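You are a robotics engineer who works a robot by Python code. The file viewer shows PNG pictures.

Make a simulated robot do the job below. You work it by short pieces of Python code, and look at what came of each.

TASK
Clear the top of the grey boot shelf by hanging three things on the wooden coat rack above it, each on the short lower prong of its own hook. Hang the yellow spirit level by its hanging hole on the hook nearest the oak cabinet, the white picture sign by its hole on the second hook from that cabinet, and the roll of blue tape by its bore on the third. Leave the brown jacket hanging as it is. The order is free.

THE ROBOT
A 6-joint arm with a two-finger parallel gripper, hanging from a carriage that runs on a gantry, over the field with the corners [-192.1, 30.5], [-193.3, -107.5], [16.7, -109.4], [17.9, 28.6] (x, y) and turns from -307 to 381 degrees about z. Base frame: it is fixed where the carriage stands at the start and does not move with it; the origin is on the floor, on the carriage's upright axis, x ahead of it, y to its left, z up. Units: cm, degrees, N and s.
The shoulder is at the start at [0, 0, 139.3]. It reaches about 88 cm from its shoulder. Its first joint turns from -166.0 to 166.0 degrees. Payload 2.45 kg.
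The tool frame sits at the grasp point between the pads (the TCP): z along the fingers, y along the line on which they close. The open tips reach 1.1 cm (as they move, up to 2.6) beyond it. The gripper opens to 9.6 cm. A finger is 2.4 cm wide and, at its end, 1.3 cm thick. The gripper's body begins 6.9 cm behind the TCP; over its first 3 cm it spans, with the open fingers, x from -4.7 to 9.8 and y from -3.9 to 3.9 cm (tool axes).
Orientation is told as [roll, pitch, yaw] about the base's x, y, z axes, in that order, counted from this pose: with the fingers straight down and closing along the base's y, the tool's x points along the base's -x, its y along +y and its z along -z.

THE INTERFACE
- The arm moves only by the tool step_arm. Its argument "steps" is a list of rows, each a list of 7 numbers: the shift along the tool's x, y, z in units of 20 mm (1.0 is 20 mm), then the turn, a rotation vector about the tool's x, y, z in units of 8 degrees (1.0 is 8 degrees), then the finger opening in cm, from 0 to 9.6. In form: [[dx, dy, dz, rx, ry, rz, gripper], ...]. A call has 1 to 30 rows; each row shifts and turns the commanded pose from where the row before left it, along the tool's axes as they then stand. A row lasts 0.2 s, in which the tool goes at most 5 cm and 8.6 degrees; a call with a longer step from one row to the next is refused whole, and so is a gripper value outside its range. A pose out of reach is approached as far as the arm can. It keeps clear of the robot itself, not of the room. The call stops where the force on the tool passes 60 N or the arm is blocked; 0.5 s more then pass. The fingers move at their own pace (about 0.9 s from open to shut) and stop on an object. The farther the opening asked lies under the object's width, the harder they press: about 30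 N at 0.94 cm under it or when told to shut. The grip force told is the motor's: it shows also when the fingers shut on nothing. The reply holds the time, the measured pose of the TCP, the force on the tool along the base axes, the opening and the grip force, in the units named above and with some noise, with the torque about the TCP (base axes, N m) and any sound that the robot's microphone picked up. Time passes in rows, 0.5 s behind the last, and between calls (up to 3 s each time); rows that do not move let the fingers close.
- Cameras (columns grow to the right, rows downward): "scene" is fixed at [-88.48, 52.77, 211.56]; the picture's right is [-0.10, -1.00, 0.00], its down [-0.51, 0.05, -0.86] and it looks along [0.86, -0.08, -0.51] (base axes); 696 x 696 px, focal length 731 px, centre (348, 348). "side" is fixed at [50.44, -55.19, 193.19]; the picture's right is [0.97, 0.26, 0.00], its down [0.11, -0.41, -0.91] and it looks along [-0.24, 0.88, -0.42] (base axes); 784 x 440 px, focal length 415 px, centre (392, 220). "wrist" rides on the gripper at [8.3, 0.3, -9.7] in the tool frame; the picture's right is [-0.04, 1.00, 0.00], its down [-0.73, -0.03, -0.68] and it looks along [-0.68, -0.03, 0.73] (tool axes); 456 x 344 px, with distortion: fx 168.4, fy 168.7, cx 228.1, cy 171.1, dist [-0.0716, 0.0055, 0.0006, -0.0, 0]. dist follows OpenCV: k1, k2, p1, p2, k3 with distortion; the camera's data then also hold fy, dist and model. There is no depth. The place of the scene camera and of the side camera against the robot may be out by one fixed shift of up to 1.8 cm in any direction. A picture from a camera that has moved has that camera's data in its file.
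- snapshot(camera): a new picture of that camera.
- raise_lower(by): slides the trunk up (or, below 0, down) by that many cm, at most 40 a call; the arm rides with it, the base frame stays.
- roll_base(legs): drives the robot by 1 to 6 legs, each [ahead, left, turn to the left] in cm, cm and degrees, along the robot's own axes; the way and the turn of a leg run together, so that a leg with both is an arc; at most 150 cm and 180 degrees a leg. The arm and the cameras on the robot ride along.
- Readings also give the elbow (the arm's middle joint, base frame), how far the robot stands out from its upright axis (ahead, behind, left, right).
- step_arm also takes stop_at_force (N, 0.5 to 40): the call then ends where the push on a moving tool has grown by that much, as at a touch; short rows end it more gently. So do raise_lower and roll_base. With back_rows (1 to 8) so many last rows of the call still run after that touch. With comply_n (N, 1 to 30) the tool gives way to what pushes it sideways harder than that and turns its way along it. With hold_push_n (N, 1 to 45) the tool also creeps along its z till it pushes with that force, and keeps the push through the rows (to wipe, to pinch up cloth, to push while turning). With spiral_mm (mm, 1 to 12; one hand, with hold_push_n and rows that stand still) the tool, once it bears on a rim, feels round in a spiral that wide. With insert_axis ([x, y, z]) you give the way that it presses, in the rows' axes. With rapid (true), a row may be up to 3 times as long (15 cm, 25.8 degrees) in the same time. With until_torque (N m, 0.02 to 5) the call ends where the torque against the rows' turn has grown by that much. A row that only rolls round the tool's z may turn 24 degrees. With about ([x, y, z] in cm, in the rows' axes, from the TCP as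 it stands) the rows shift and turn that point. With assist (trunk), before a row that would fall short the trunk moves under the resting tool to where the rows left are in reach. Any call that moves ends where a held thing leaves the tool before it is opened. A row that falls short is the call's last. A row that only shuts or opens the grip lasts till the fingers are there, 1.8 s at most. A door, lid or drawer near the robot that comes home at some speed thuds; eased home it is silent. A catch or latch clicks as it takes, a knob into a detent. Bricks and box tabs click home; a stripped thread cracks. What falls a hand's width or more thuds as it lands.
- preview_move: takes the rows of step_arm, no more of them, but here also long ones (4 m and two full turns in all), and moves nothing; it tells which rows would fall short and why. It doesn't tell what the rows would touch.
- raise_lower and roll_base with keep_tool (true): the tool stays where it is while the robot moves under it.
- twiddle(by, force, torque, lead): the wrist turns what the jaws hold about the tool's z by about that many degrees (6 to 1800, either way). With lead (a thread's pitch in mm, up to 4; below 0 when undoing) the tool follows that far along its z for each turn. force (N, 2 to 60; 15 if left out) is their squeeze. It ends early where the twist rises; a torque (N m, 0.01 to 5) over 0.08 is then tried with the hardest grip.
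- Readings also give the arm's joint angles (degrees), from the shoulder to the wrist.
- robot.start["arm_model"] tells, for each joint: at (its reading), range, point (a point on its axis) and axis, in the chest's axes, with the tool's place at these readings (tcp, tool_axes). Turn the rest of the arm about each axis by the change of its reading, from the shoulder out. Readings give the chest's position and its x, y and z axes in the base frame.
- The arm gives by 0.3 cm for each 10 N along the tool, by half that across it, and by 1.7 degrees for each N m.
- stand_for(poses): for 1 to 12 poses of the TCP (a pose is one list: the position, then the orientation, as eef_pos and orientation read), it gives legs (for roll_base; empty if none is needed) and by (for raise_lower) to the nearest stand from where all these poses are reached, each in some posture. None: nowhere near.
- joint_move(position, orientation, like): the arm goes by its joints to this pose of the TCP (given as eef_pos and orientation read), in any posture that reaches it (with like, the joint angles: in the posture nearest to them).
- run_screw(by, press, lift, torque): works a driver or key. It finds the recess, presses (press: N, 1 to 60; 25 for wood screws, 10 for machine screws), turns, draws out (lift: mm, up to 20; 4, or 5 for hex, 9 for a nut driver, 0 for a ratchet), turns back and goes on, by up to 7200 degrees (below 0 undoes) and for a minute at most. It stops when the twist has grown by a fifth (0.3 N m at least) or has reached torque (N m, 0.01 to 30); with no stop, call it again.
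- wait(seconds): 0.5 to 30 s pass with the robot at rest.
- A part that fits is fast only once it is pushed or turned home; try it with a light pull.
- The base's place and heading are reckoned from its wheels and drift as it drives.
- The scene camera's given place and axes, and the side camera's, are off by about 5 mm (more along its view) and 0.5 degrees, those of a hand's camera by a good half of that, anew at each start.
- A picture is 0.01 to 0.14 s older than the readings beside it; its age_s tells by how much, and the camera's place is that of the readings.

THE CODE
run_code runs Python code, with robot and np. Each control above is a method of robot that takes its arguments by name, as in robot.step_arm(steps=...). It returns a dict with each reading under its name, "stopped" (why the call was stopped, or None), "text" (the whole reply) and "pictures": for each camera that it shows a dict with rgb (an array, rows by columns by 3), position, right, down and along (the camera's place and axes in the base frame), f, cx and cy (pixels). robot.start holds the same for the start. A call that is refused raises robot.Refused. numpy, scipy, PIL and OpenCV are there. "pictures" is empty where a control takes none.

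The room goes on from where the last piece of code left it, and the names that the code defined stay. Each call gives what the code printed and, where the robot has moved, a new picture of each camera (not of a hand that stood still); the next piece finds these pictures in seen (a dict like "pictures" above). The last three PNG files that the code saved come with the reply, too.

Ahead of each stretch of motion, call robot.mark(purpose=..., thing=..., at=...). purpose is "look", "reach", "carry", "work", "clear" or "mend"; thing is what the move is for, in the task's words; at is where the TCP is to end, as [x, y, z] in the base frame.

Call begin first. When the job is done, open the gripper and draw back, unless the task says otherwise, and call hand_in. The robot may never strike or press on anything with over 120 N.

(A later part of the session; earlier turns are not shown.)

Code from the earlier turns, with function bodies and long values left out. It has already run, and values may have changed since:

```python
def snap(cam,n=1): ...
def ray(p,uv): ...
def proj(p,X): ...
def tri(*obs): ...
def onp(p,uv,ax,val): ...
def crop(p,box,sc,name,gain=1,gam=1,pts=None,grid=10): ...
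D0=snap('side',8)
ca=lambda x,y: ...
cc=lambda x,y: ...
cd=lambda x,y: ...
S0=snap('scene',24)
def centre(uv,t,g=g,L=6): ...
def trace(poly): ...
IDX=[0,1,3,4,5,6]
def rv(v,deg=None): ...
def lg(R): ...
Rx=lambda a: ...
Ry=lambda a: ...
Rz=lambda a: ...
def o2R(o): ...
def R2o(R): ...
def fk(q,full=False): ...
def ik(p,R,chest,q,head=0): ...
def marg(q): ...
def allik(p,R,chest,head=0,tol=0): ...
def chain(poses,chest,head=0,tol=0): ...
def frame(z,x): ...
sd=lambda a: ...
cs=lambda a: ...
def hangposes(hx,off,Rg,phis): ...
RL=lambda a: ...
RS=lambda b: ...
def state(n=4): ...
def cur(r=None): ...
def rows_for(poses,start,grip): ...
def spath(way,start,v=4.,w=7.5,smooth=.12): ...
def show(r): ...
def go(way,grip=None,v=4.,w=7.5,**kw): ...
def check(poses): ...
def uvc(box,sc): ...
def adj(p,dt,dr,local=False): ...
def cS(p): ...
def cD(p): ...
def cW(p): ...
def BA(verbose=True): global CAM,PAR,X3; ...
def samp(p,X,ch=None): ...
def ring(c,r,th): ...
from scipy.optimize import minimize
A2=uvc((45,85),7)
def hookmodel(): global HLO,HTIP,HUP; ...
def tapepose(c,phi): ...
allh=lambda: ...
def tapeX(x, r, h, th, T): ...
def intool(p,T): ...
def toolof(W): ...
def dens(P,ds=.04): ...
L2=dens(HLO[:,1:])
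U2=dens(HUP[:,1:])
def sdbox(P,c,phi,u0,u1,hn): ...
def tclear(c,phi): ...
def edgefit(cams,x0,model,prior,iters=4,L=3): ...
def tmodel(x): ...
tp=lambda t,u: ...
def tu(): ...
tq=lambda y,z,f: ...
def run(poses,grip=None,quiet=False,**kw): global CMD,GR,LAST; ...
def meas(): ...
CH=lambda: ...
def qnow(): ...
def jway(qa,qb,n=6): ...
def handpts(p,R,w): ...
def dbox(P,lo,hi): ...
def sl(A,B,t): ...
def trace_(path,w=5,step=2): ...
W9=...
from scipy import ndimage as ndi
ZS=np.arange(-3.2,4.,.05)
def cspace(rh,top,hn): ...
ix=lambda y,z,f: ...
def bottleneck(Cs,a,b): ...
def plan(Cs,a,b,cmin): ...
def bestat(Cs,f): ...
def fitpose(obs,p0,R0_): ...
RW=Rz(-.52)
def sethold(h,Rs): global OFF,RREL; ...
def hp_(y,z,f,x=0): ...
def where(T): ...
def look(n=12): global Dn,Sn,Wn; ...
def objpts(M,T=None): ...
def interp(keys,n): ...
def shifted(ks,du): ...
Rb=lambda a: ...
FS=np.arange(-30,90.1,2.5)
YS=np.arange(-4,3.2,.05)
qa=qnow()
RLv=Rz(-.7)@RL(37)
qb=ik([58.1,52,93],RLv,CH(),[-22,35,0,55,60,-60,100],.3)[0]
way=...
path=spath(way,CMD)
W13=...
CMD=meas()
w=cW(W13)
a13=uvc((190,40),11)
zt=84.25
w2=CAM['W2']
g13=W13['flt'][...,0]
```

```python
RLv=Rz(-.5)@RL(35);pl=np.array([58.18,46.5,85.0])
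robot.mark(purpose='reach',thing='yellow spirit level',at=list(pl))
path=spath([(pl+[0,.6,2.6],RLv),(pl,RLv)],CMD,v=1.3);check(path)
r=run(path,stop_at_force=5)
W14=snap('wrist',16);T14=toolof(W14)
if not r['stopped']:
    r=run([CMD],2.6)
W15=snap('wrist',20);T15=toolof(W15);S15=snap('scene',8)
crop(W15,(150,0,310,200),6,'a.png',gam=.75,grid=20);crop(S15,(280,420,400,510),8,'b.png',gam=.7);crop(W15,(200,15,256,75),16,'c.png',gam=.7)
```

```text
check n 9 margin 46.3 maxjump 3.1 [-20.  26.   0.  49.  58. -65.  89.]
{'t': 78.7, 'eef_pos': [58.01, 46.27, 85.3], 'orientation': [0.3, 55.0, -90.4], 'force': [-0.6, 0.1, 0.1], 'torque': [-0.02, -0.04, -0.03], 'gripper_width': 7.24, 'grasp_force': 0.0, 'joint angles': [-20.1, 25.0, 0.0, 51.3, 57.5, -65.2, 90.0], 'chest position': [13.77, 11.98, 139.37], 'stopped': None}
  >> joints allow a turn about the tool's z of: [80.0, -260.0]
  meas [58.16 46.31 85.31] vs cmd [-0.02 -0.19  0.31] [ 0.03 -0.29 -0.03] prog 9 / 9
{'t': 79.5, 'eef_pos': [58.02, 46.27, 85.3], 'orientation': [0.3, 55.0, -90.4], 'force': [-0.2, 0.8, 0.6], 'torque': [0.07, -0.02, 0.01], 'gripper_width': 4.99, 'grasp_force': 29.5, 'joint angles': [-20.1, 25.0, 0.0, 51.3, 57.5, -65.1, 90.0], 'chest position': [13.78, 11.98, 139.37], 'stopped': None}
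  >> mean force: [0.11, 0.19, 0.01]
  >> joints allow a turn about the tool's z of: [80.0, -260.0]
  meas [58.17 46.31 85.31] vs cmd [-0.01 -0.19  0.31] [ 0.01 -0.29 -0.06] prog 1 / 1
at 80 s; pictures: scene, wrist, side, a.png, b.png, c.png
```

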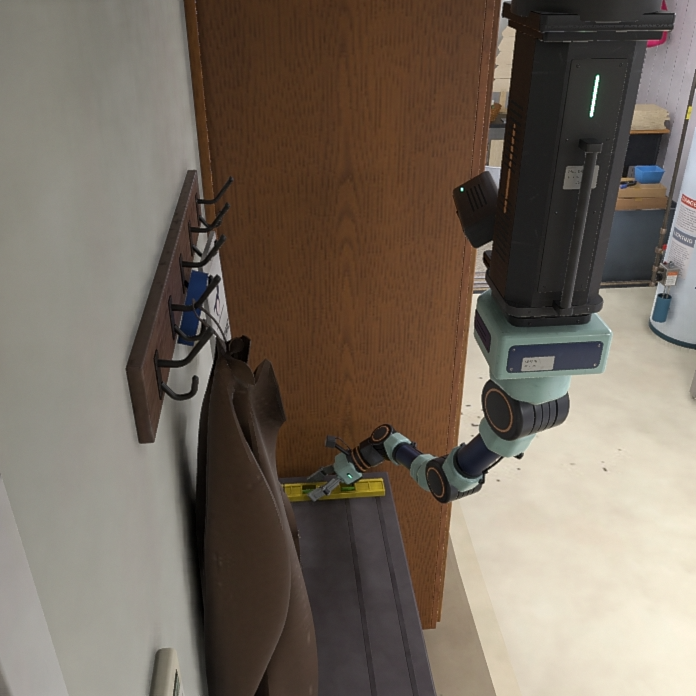

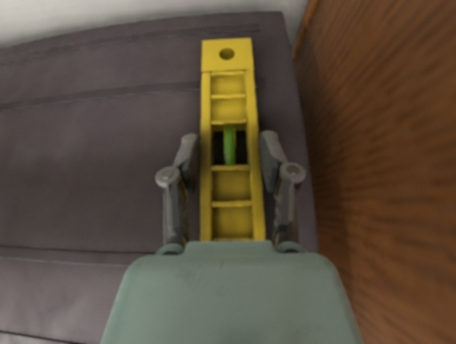

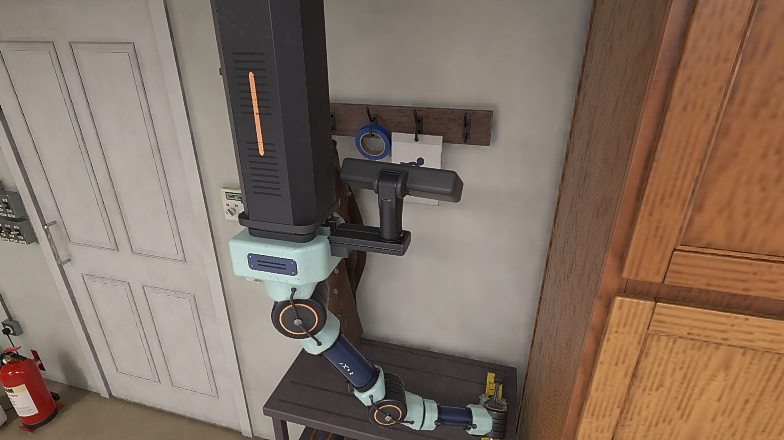

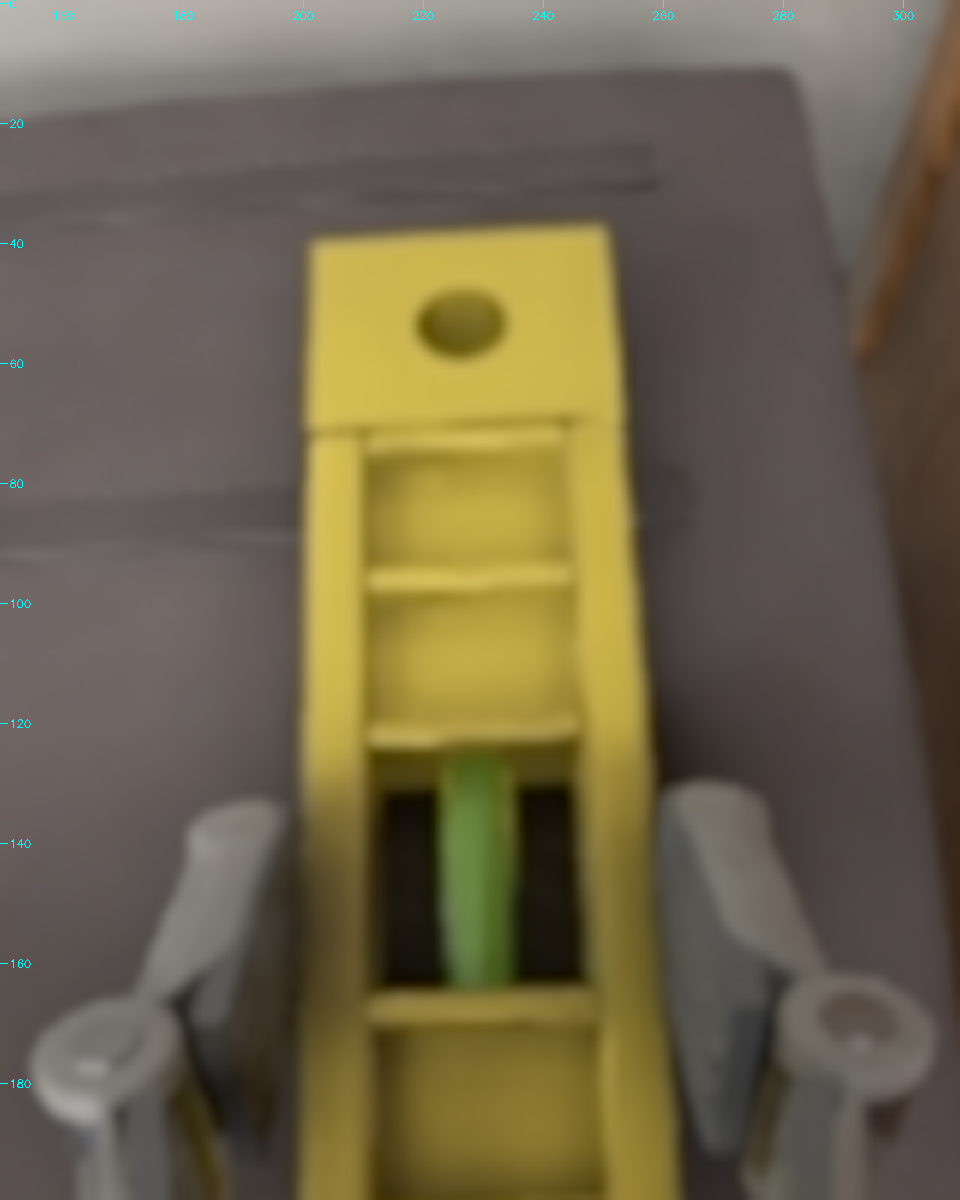

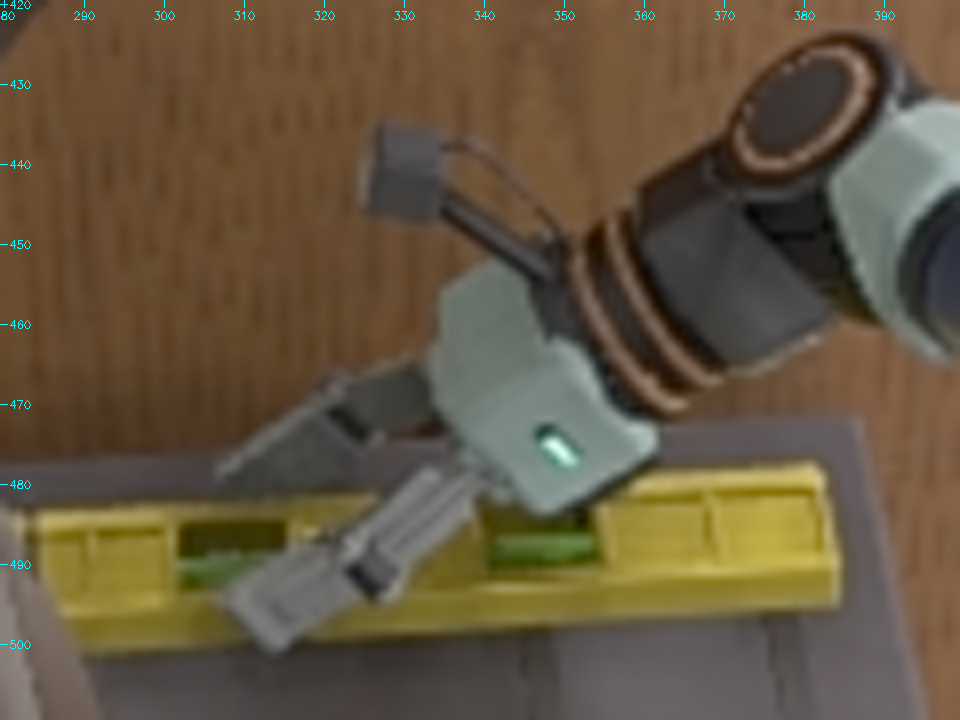

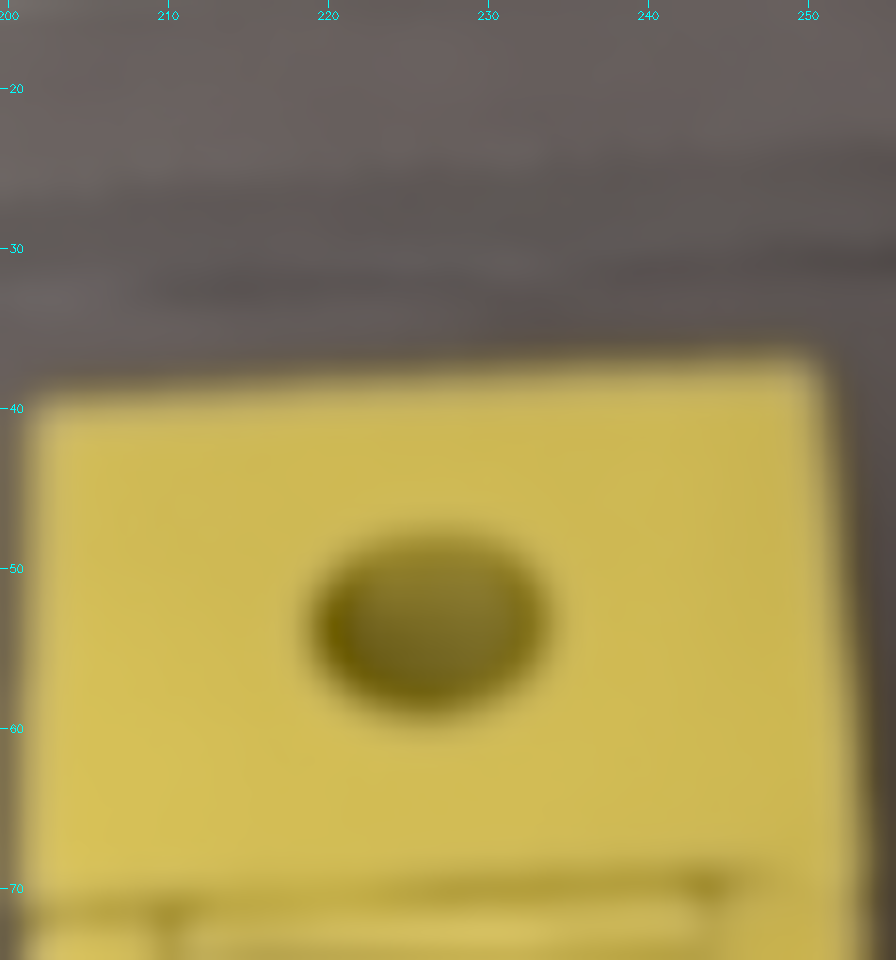

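```python
w=cW(W15);a15=uvc((200,15),16)
for zt in(84.25,84.45):
    for n,xy in dict(c1=(24,393),c2=(823,353),hl=(308,630),hr=(552,619),ht=(433,528),hb=(428,718),hc=(430,623)).items():print(n,onp(w,a15(*xy),2,zt))
print('tri',tri((w,a15(430,623)),(cW(W13),a13(517,871))))
CL=cspace(.74,2.1,.95);a=bestat(CL,77.5);print(CL[a],YS[a[0]],ZS[a[1]])
for fmin,fmax in[(-30,90),(20,90),(30,90),(35,90),(40,90),(20,50),(20,40),(20,35)]:
    C2=CL.copy();C2[:,:,FS<fmin]=-1;C2[np.ix_(YS<.2,ZS>-1,FS>fmax)]=-1;b=ix(-3.,.6,min(fmax,50));print(fmin,fmax,round(float(CL[b]),2),bottleneck(C2,a,b),bottleneck(C2,ix(.15,-.7,max(fmin,15)),b))
b=ix(-2.4,.5,50);C2=CL.copy();C2[:,:,FS<22]=-1;PL=plan(C2,a,b,.07);print(PL[::4])
```

```text
c1 [55.67 60.07 84.25]
c2 [60.85 59.99 84.25]
hl [57.48 57.89 84.25]
hr [59.   57.86 84.25]
ht [58.29 58.66 84.25]
hb [58.21 57.13 84.25]
hc [58.25 57.88 84.25]
c1 [55.71 59.81 84.45]
c2 [60.82 59.74 84.45]
hl [57.5  57.67 84.45]
hr [58.99 57.64 84.45]
ht [58.29 58.43 84.45]
hb [58.21 56.92 84.45]
hc [58.25 57.66 84.45]
tri (array([58.25, 58.03, 84.12]), array([0.01, 0.01]))
0.123734206 1.4999999999999805 -2.2000000000000037
-30 90 1.38 0.072265625 0.072265625
20 90 1.38 0.072265625 0.072265625
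30 90 1.38 0.072265625 0.072265625
35 90 1.38 0.029296875 0.0
40 90 1.38 -0.046875 -0.09765625
20 50 1.38 0.072265625 0.072265625
20 40 1.09 -0.013671875 -0.013671875
20 35 0.91 -0.083984375 -0.083984375
[[-2.4   0.5  50.    0.86]
 [-2.2   0.45 60.    0.83]
 [-2.    0.3  70.    0.74]
 [-1.8   0.3  70.    0.59]
 [-1.6   0.3  70.    0.46]
 [-1.4   0.3  70.    0.36]
 [-1.2   0.3  67.5   0.26]
 [-1.    0.3  62.5   0.2 ]
 [-0.8   0.3  57.5   0.18]
 [-0.6   0.15 52.5   0.13]
 [-0.4  -0.05 47.5   0.08]
 [-0.2  -0.2  37.5   0.11]
 [-0.05 -0.3  27.5   0.19]
 [ 0.05 -0.45 22.5   0.23]
 [ 0.1  -0.65 22.5   0.23]
 [ 0.2  -0.85 22.5   0.23]
 [ 0.25 -1.05 22.5   0.23]
 [ 0.35 -1.25 25.    0.23]
 [ 0.45 -1.45 30.    0.19]
 [ 0.6  -1.65 37.5   0.16]
 [ 0.8  -1.85 45.    0.12]
 [ 1.   -2.   55.    0.11]
 [ 1.2  -2.1  62.5   0.11]
 [ 1.4  -2.15 72.5   0.12]]
at 80 s; pictures: none, as the robot has not moved
```

```python
HL0=np.array([58.25,57.93,84.2-.93]);RL0=Rz(-.55)
CMD=meas();sethold(HL0,RL0);print(OFF);TIP=np.array([41.25,63.41,165.62])
for ch in([1,2,139.4],[3,-1,139.4],[8,-5,139.4],[13.8,-10,139.4],[-4,8,139.4]):
    r=chain([hp_(np.interp(f,[20,85],[0,1.7]),np.interp(f,[20,85],[-.4,-2.2]),f) for f in range(85,19,-5)],np.array(ch),tol=15)
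    for x in r[:1]:print(ch,round(x[0]),x[1][[0,5,9,11,13]].round()[:,IDX].tolist())
```

```text
[  0.03 -11.62   2.04]
[1, 2, 139.4] 8 [[-49.0, 59.0, 58.0, 138.0, -38.0, 69.0], [-41.0, 58.0, 86.0, 71.0, -46.0, 141.0], [-37.0, 69.0, 87.0, 57.0, -71.0, 160.0], [-36.0, 78.0, 83.0, 54.0, -83.0, 164.0], [-35.0, 87.0, 73.0, 51.0, -93.0, 164.0]]
[3, -1, 139.4] 7 [[-52.0, 61.0, 54.0, 141.0, -38.0, 63.0], [-45.0, 58.0, 84.0, 68.0, -43.0, 141.0], [-41.0, 70.0, 87.0, 53.0, -70.0, 161.0], [-40.0, 78.0, 82.0, 50.0, -82.0, 164.0], [-40.0, 88.0, 73.0, 47.0, -92.0, 165.0]]
[8, -5, 139.4] 4 [[-58.0, 62.0, 51.0, 145.0, -36.0, 54.0], [-52.0, 58.0, 85.0, 60.0, -40.0, 144.0], [-48.0, 69.0, 89.0, 45.0, -69.0, 164.0], [-47.0, 77.0, 84.0, 43.0, -81.0, 167.0], [-47.0, 87.0, 75.0, 40.0, -92.0, 168.0]]
[13.8, -10, 139.4] 2 [[-65.0, 67.0, 42.0, 154.0, -37.0, 41.0], [-60.0, 59.0, 82.0, 52.0, -34.0, 147.0], [-57.0, 69.0, 88.0, 36.0, -66.0, 166.0], [-56.0, 77.0, 83.0, 34.0, -79.0, 169.0], [-56.0, 87.0, 74.0, 32.0, -89.0, 170.0]]
[-4, 8, 139.4] 11 [[-41.0, 57.0, 62.0, 134.0, -41.0, 78.0], [-33.0, 58.0, 84.0, 80.0, -50.0, 138.0], [-28.0, 70.0, 85.0, 66.0, -74.0, 157.0], [-27.0, 79.0, 79.0, 63.0, -85.0, 160.0], [-27.0, 88.0, 70.0, 59.0, -94.0, 160.0]]
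at 80 s; pictures: none, as the robot has not moved
```

```python
robot.mark(purpose='carry',thing='yellow spirit level',at=list(hp_(1.6,-2.3,84)[0]))
r=go([(CMD[0]+[0,0,4],CMD[1]),(CMD[0]+[-1,1,14],Rx(6)@CMD[1])],v=3)
Wc=snap('wrist',4);dif=np.abs(Wc['flt'][40:120,205:250]/Wc['flt'][40:120,205:250].mean()-W15['flt'][40:120,205:250]/W15['flt'][40:120,205:250].mean()).mean();print('dif',dif)
if not r['stopped'] and r['gripper_width']>4.5 and dif<.12:
    r=robot.roll_base(legs=[[-14.8,-8,0]]);LAST=r;show(r);CMD=meas()
    pre=hp_(-5.5,.2,55)
    path=spath([(pre[0]+[0,-5,-10],Rx(-8)@pre[1]),pre],CMD,v=3.6,w=6)
    if check(path)>3: r=run(path);print(where(meas()))
LM=np.array([(0,0,.93)]+[(a,u,n) for a in(2.55,-2.55) for u in(2.1,-29.3) for n in(.93,-.93)])
look(20);Tn=toolof(Wn);P_=objpts(LM,Tn)
crop(Wn,(0,0,456,344),3,'a.png',gam=.7,grid=20,pts=proj(cW(Wn),np.r_[P_,allh()]));crop(Sn,(185,165,385,375),5,'b.png',gam=.7,pts=proj(CAM['S'],P_));crop(Dn,(420,100,510,200),10,'c.png',gam=.7,pts=proj(CAM['D'],P_))
```

```text
{'t': 81.4, 'eef_pos': [57.31, 47.22, 99.3], 'orientation': [-0.1, 61.2, -91.2], 'force': [-0.7, 0.1, -1.5], 'torque': [-0.01, 0.01, 0.04], 'gripper_width': 4.99, 'grasp_force': 29.2, 'joint angles': [-20.3, 20.1, 0.0, 81.6, 56.7, -77.6, 111.0], 'chest position': [13.77, 11.98, 139.37], 'stopped': None}
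  >> joints allow a turn about the tool's z of: [60.0, -280.0]
  meas [57.31 47.45 99.21] vs cmd [ 0.14  0.14 -0.09] [ 0.11  0.24 -0.39] prog 7 / 7
dif 0.02815447659047419
{'t': 83.0, 'eef_pos': [43.02, 39.25, 99.18], 'orientation': [-0.2, 61.1, -91.2], 'force': [-0.5, 0.6, -0.9], 'torque': [-0.02, -0.01, -0.01], 'gripper_width': 4.99, 'grasp_force': 30.0, 'joint angles': [-20.3, 20.1, 0.0, 81.5, 56.6, -77.6, 110.9], 'chest position': [-0.61, 3.83, 139.44], 'stopped': None}
check n 19 margin 17.5 maxjump 3.9 [-31.  58.   0.  96.  70. -59. 154.]
{'t': 87.2, 'eef_pos': [41.18, 49.51, 157.31], 'orientation': [-179.7, 69.8, 89.5], 'force': [-0.1, 0.4, -2.3], 'torque': [0.0, -0.02, 0.04], 'gripper_width': 4.99, 'grasp_force': 29.7, 'joint angles': [-30.9, 58.2, 0.0, 96.2, 69.6, -58.4, 154.5], 'chest position': [-0.66, 3.81, 139.43], 'stopped': None}
  >> joints allow a turn about the tool's z of: [10.0, -320.0]
  meas [ 41.31  49.77 157.23] vs cmd [ 0.16  0.19 -0.24] [ 0.12  0.13 -0.02] prog 19 / 19
[ 0.18 -5.32 -0.02 55.12]
at 87 s; pictures: scene, wrist, side, a.png, b.png, c.png
```

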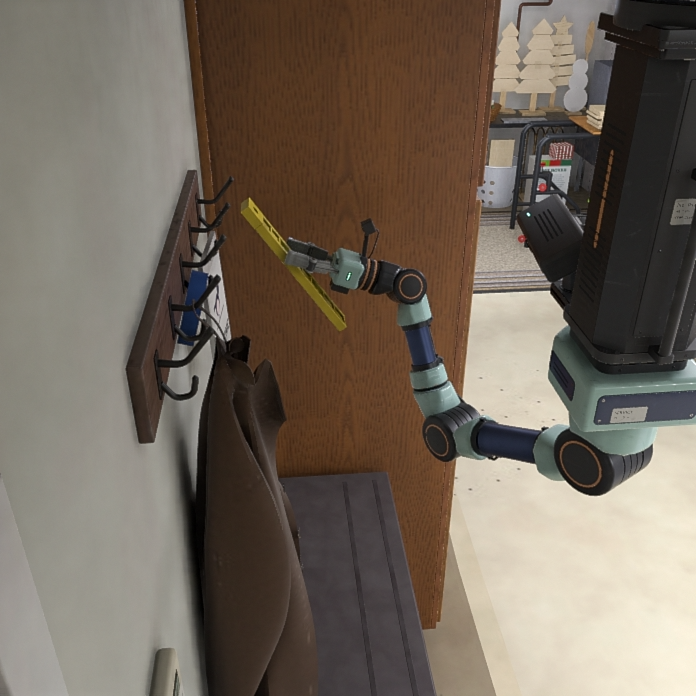

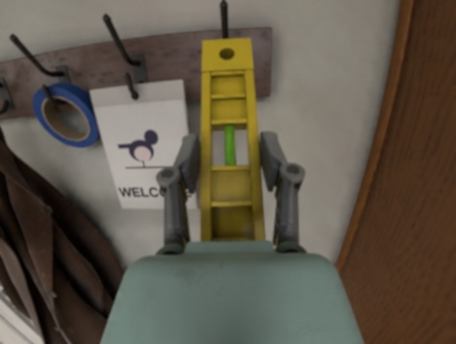

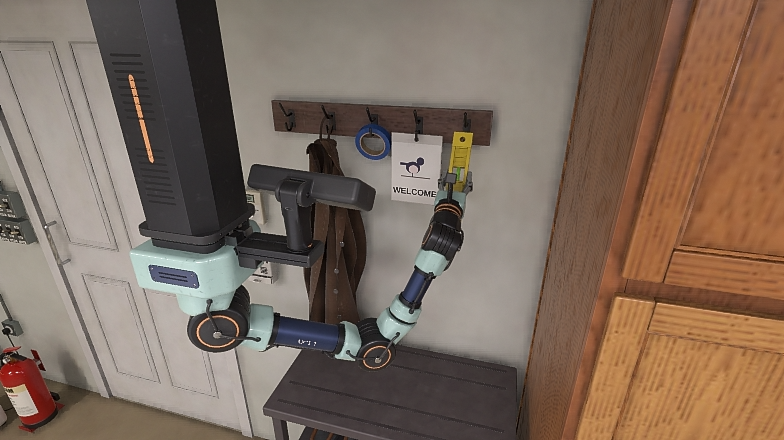

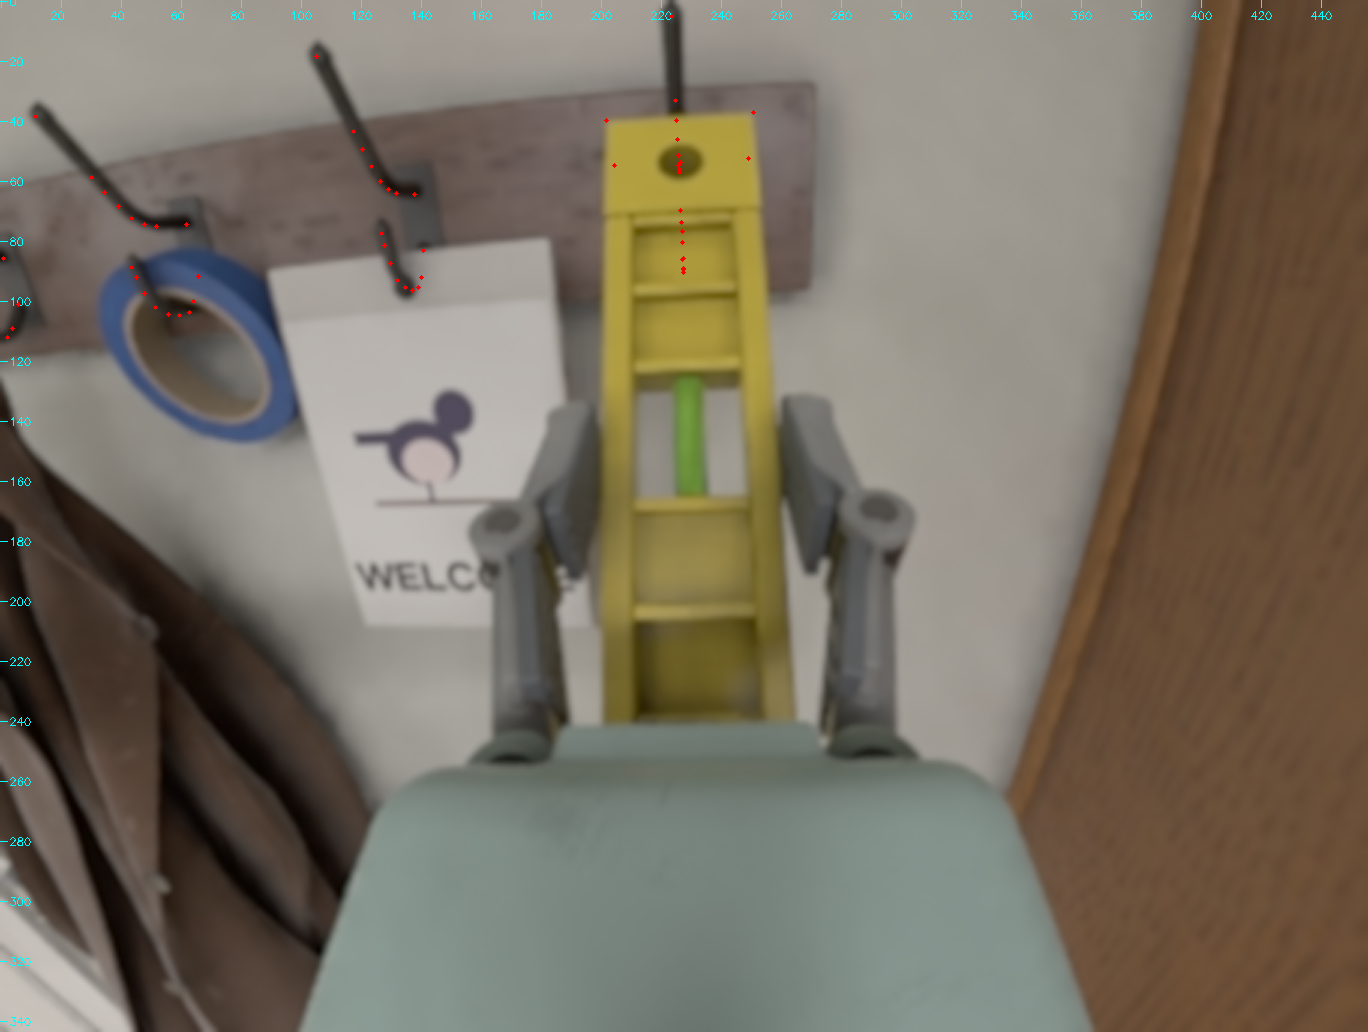

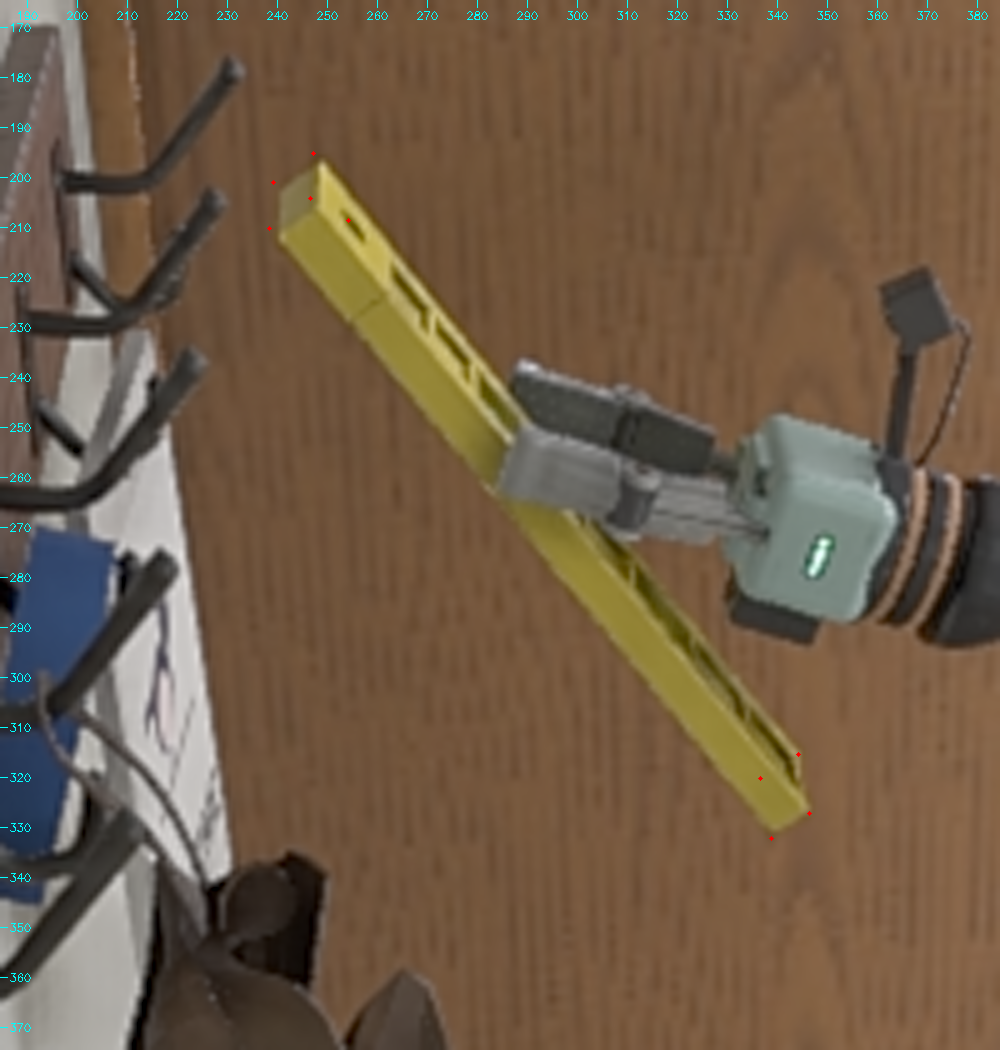

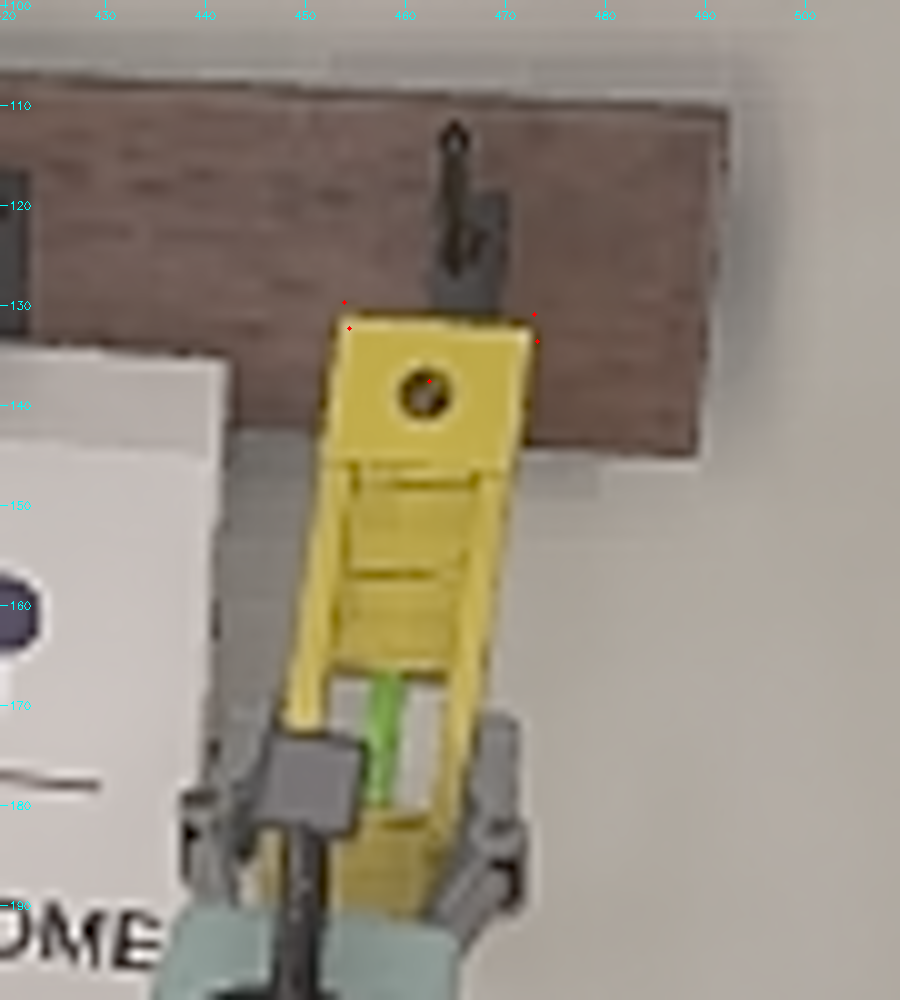

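```python
W16,S16,D16,T16=Wn,Sn,Dn,Tn
def line(a,b,n=8): return np.linspace(a,b,n)
def lfit(S,D,h0,Rs0,free_h=.1,hn0=.93,skip=()):
    def model(x):
        Rs=rv(np.radians(x[3:6])+1e-12)@Rs0;hn,top,a=x[6:9];T=lambda P:P@Rs.T+x[:3];ye=[.3,.6,0];out=[]
        E_=[(0,line((-a,1.6,-hn),(-a,-8,-hn),14),(0,0,-.2)),(0,line((-a,-14,-hn),(-a,-27,-hn),10),(0,0,-.2)),
            (0,line((a,1.6,hn),(a,-7,hn),14),(0,0,.2)),(0,line((a,-17,hn),(a,-27,hn),10),(0,0,.2)),
            (0,line((a,top,-.6),(a,top,.6),8),(0,.2,0)),(0,line((-1.8,top,-hn),(1.8,top,-hn),8),(0,.2,-.2)),
            (1,line((-a,1.6,hn),(-a,-7,hn),10),(-.2,0,0)),(1,line((a,1.6,hn),(a,-7,hn),10),(.2,0,0)),(1,line((-2,top,hn),(2,top,hn),10),(0,.2,0))]
        for j,(c,P,o) in enumerate(E_):
            if j not in skip:out.append((c,T(P),T(P+o),ye))
        t=np.arange(0,360,24.);C_=np.c_[cs(t),sd(t),0*t]
        if 9 not in skip:out.append((1,T(C_*.74+[0,0,hn]),T(C_*.6+[0,0,hn]),ye))
        return out
    x=edgefit([cS(S),cD(D)],np.r_[h0,0,0,0,hn0,2.1,2.53],model,np.array([.5,.5,.5,1,.5,.5,free_h,.03,.05]),L=2.5)
    return x[:3],rv(np.radians(x[3:6]))@Rs0,x[6:]
Rs0=T16[1]@RREL.T;h0=T16[0]-Rs0@OFF+[-.1,-.25,-.25]
hL,RsL,dims=lfit(S16,D16,h0,Rs0);print(h0,hL,np.degrees(lg(RW.T@RsL)),dims)
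def hookfit(i):
    res=[]
    gS=S0['flt'].mean(2);gD=D0['flt'].mean(2)
    U=np.c_[np.zeros(len(U2)),U2][::6];Lw=np.c_[np.zeros(len(L2)),L2][::6]
    def cost(d):
        return samp(CAM['S'],U[5:-4]@RW.T+TIP+d,[1,0,0]).mean()+samp(CAM['D'],U[24:-4]@RW.T+TIP+d,[1,0,0]).mean()*.5
    return minimize(cost,np.zeros(3),method='Nelder-Mead',options=dict(initial_simplex=np.r_[np.zeros((1,3)),np.eye(3)*.1])).x
print(hookfit(1))
LM=np.array([(0,0,dims[0])]+[(a,u,n) for a in(2.53,-2.53) for u in(dims[1],-29.) for n in(dims[0],-dims[0])])
H1=np.r_[HLO[::2],HLO[-1:],HUP[::2]]+TIP
P_=np.r_[LM@RsL.T+hL,H1]
crop(S16,(190,170,275,245),14,'a.png',gam=.6,pts=proj(CAM['S'],P_));crop(D16,(445,105,485,150),20,'b.png',gam=.6,pts=proj(CAM['D'],P_));crop(W16,(90,0,280,110),7,'c.png',gam=.6,pts=proj(cW(W16),np.r_[P_,[X3[k] for k in('up1','up2','lo2','bTR','bBR')]]))
```

```text
fit rms px 0.24 n 116 sd [0.03 0.03 0.03 0.12 0.43 0.45 0.02 0.03 0.03]
[ 41.28  57.83 165.35] [ 41.33  57.81 165.31] [54.94  0.34 -0.17] [0.89 2.09 2.47]
[-0.2   0.3  -0.06]
at 87 s; pictures: a.png, b.png, c.png
```

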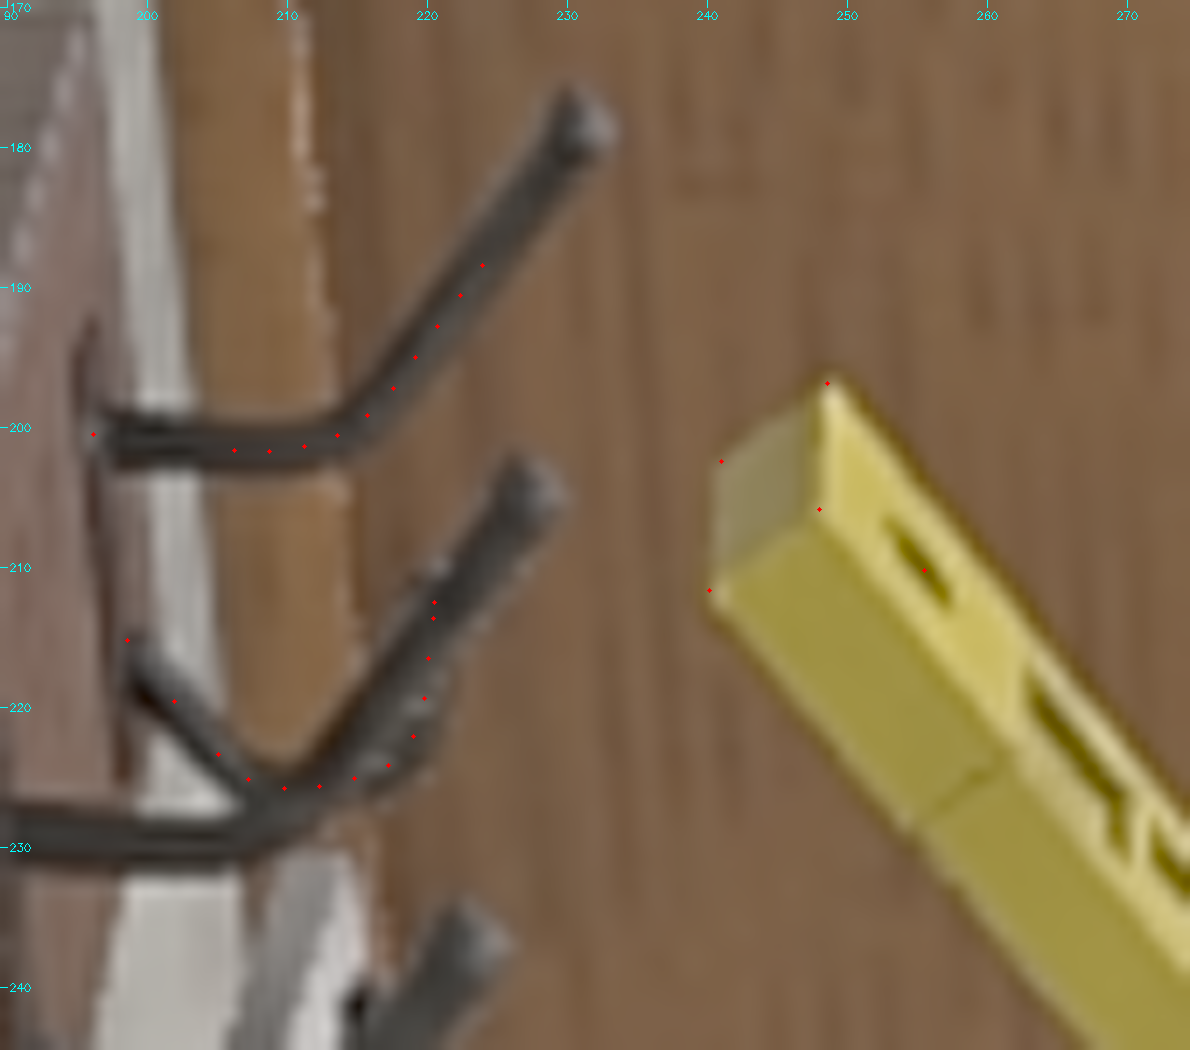

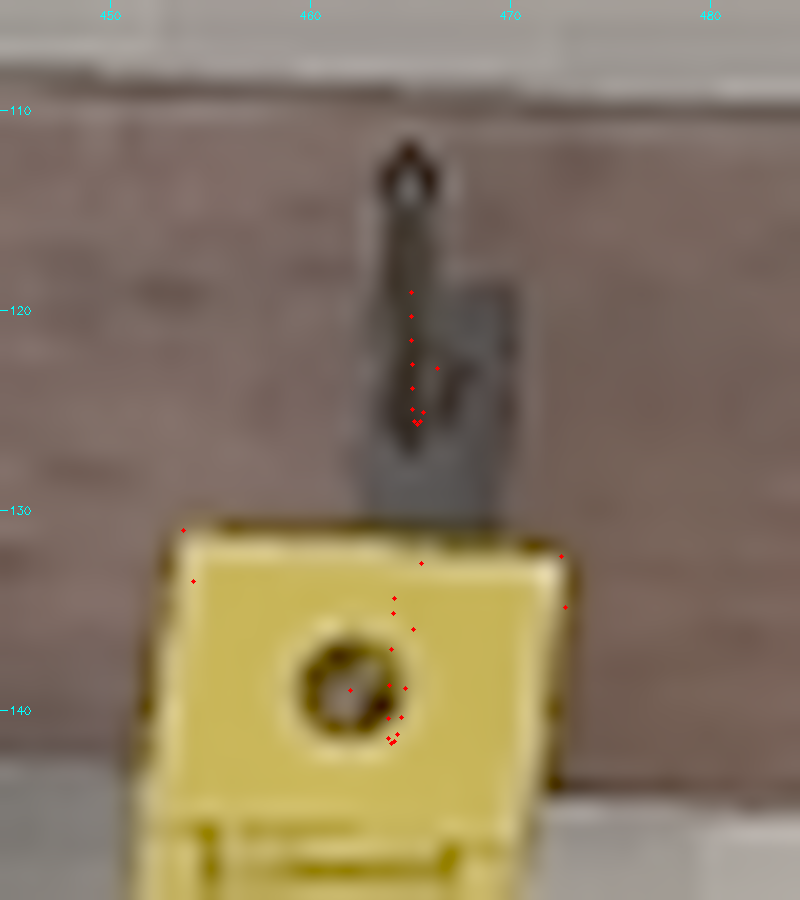

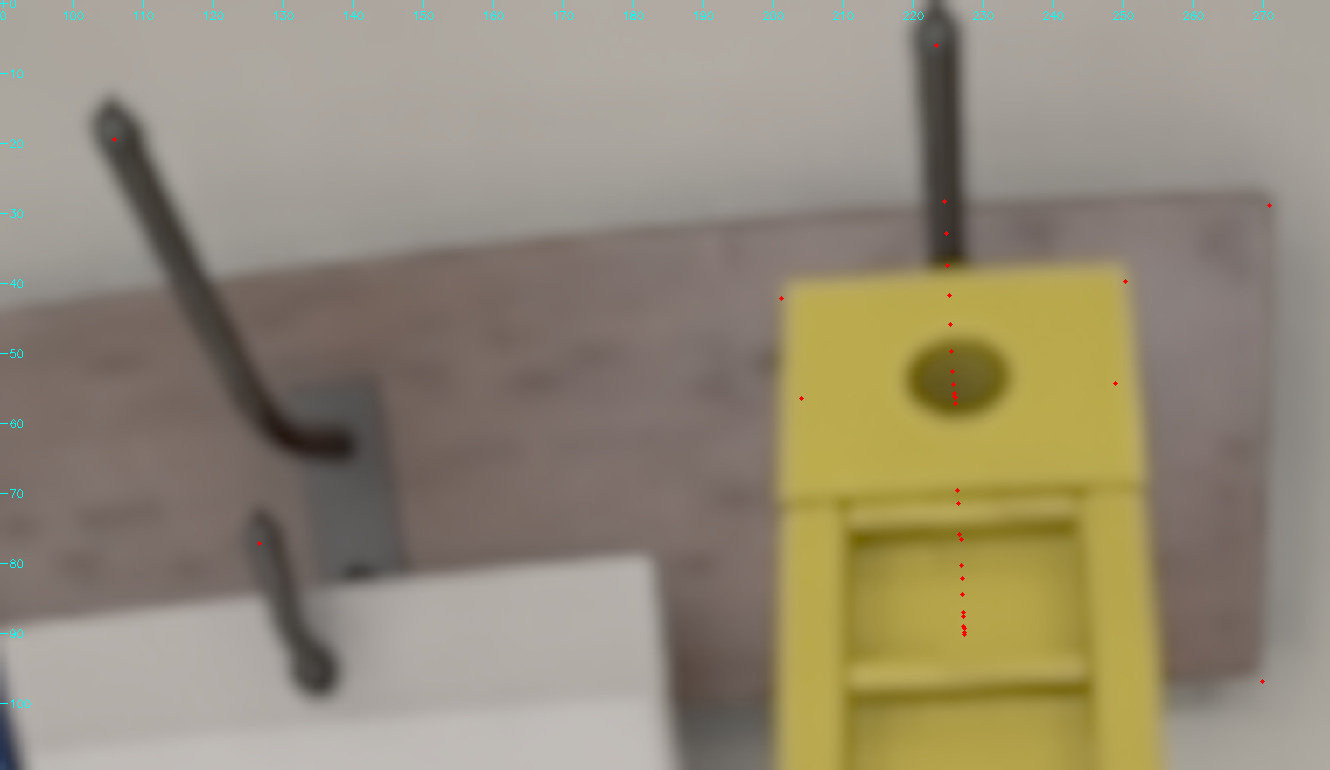

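```python
RH,TOPL,HN=.74,2.1,.9
CL=cspace(RH,TOPL,HN);C2=CL.copy();C2[:,:,FS<27]=-1;C2[np.ix_(YS<.2,ZS>-1,FS>61)]=-1
a=bestat(CL,82.5);b=ix(-2.4,.45,60);bn=bottleneck(C2,a,b);print(bn);PL=plan(C2,a,b,bn-.005)
PLs=ndi.uniform_filter1d(PL[:,:3],5,axis=0,mode='nearest')
def lclear(y,z,f):
    c=np.array([y,z]);return np.array([sdbox(L2,c,f,RH,TOPL,HN).min()-.35,sdbox(L2,c,f,-20,-RH,HN).min()-.35,sdbox(U2,c,f,RH,TOPL,HN).min()-.37])
for i in range(0,len(PLs),3):print(i,PLs[i],lclear(*PLs[i]))
sethold(hL+[.02,0,0],RW@Rx(55.0))
ks=interp([(-5.6,-.31,55),(-4.2,.1,58),(-2.9,.42,60),(-2.2,.45,60),(-1.7,.45,60)],8)
r=run([hp_(*k) for k in ks],stop_at_force=3);print(where(meas()))
def vis(skip=(),draw=True):
    global hV,RV
    look(10);Rs0=CMD[1]@RREL.T;h0=CMD[0]-Rs0@OFF
    hV,RV,d=lfit(Sn,Dn,h0,Rs0,.005,.89,skip);M=RW.T@RV;k=np.r_[RW.T@(hV-TIP),np.degrees(np.arctan2(M[2,1],M[1,1]))]
    print('vis',k,'cmd',where(CMD),'clear',lclear(*k[1:]))
    P_=np.r_[LM@RV.T+hV,[TIP]]
    crop(Sn,(185,170,270,245),12,'a.png',gam=.6,pts=proj(CAM['S'],P_));crop(Dn,(445,105,485,150),16,'b.png',gam=.6,pts=proj(CAM['D'],P_));crop(Wn,(180,0,280,90),9,'c.png',gam=.6)
    return k
k=vis(skip=(5,))
```

```text
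0.087890625
0 [-2.37  0.45 60.  ] [1.03 1.68 0.97]
3 [-2.25  0.45 60.  ] [0.92 1.56 0.88]
6 [-2.1   0.45 60.  ] [0.8  1.41 0.78]
9 [-1.95  0.45 60.  ] [0.68 1.26 0.67]
12 [-1.8   0.45 60.  ] [0.56 1.11 0.57]
15 [-1.65  0.45 60.  ] [0.46 0.96 0.48]
18 [-1.5   0.45 60.  ] [0.38 0.81 0.4 ]
21 [-1.35  0.45 60.  ] [0.32 0.67 0.31]
24 [-1.2   0.42 60.  ] [0.26 0.52 0.26]
27 [-1.05  0.37 60.  ] [0.22 0.39 0.23]
30 [-0.9   0.31 60.  ] [0.21 0.26 0.21]
33 [-0.75  0.25 57.  ] [0.19 0.2  0.2 ]
36 [-0.6   0.16 52.5 ] [0.15 0.16 0.17]
39 [-0.45  0.04 48.5 ] [0.12 0.12 0.12]
42 [-0.3 -0.1 42.5] [0.1  0.12 0.09]
45 [-0.17 -0.2  35.  ] [0.14 0.16 0.14]
48 [-0.07 -0.3  29.  ] [0.18 0.2  0.29]
51 [ 0.01 -0.45 27.5 ] [0.19 0.19 0.45]
54 [ 0.07 -0.6  27.5 ] [0.18 0.17 0.59]
57 [ 0.14 -0.75 27.5 ] [0.17 0.16 0.73]
60 [ 0.21 -0.9  27.5 ] [0.16 0.16 0.87]
63 [ 0.28 -1.05 27.5 ] [0.18 0.17 1.02]
66 [ 0.33 -1.2  27.5 ] [0.2  0.2  1.16]
69 [ 0.39 -1.35 28.  ] [0.23 0.21 1.3 ]
72 [ 0.47 -1.5  32.  ] [0.22 0.19 1.35]
75 [ 0.58 -1.65 37.  ] [0.19 0.17 1.4 ]
78 [ 0.7 -1.8 42.5] [0.16 0.16 1.46]
81 [ 0.85 -1.93 49.  ] [0.15 0.15 1.5 ]
84 [ 1.   -2.03 55.  ] [0.15 0.13 1.55]
87 [ 1.15 -2.11 62.  ] [0.15 0.14 1.61]
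90 [ 1.3  -2.18 68.  ] [0.16 0.15 1.68]
93 [ 1.45 -2.2  75.  ] [0.17 0.16 1.75]
96 [ 1.57 -2.23 81.  ] [0.16 0.17 1.84]
{'t': 89.7, 'eef_pos': [40.84, 54.15, 157.48], 'orientation': [-180.0, 65.1, 89.0], 'force': [0.1, 0.6, -0.9], 'torque': [-0.01, -0.01, -0.01], 'gripper_width': 4.99, 'grasp_force': 30.5, 'joint angles': [-36.2, 58.7, 0.0, 89.8, 71.0, -49.7, 147.0], 'chest position': [-0.66, 3.81, 139.44], 'stopped': None}
  >> joints allow a turn about the tool's z of: [20.0, -320.0]
  meas [ 41.06  54.35 157.4 ] vs cmd [ 0.01  0.15 -0.15] [-0.1   0.02 -0.23] prog 8 / 8
[ 0.04 -1.54  0.29 59.9 ]
fit rms px 0.34 n 105 sd [0.03 0.03 0.03 0.13 0.38 0.35 0.   0.03 0.03]
vis [-0.14 -1.71  0.54 59.8 ] cmd [ 0.   -1.7   0.45 60.  ] clear [0.57 1.02 0.45]
at 90 s; pictures: scene, wrist, side, a.png, b.png, c.png
```

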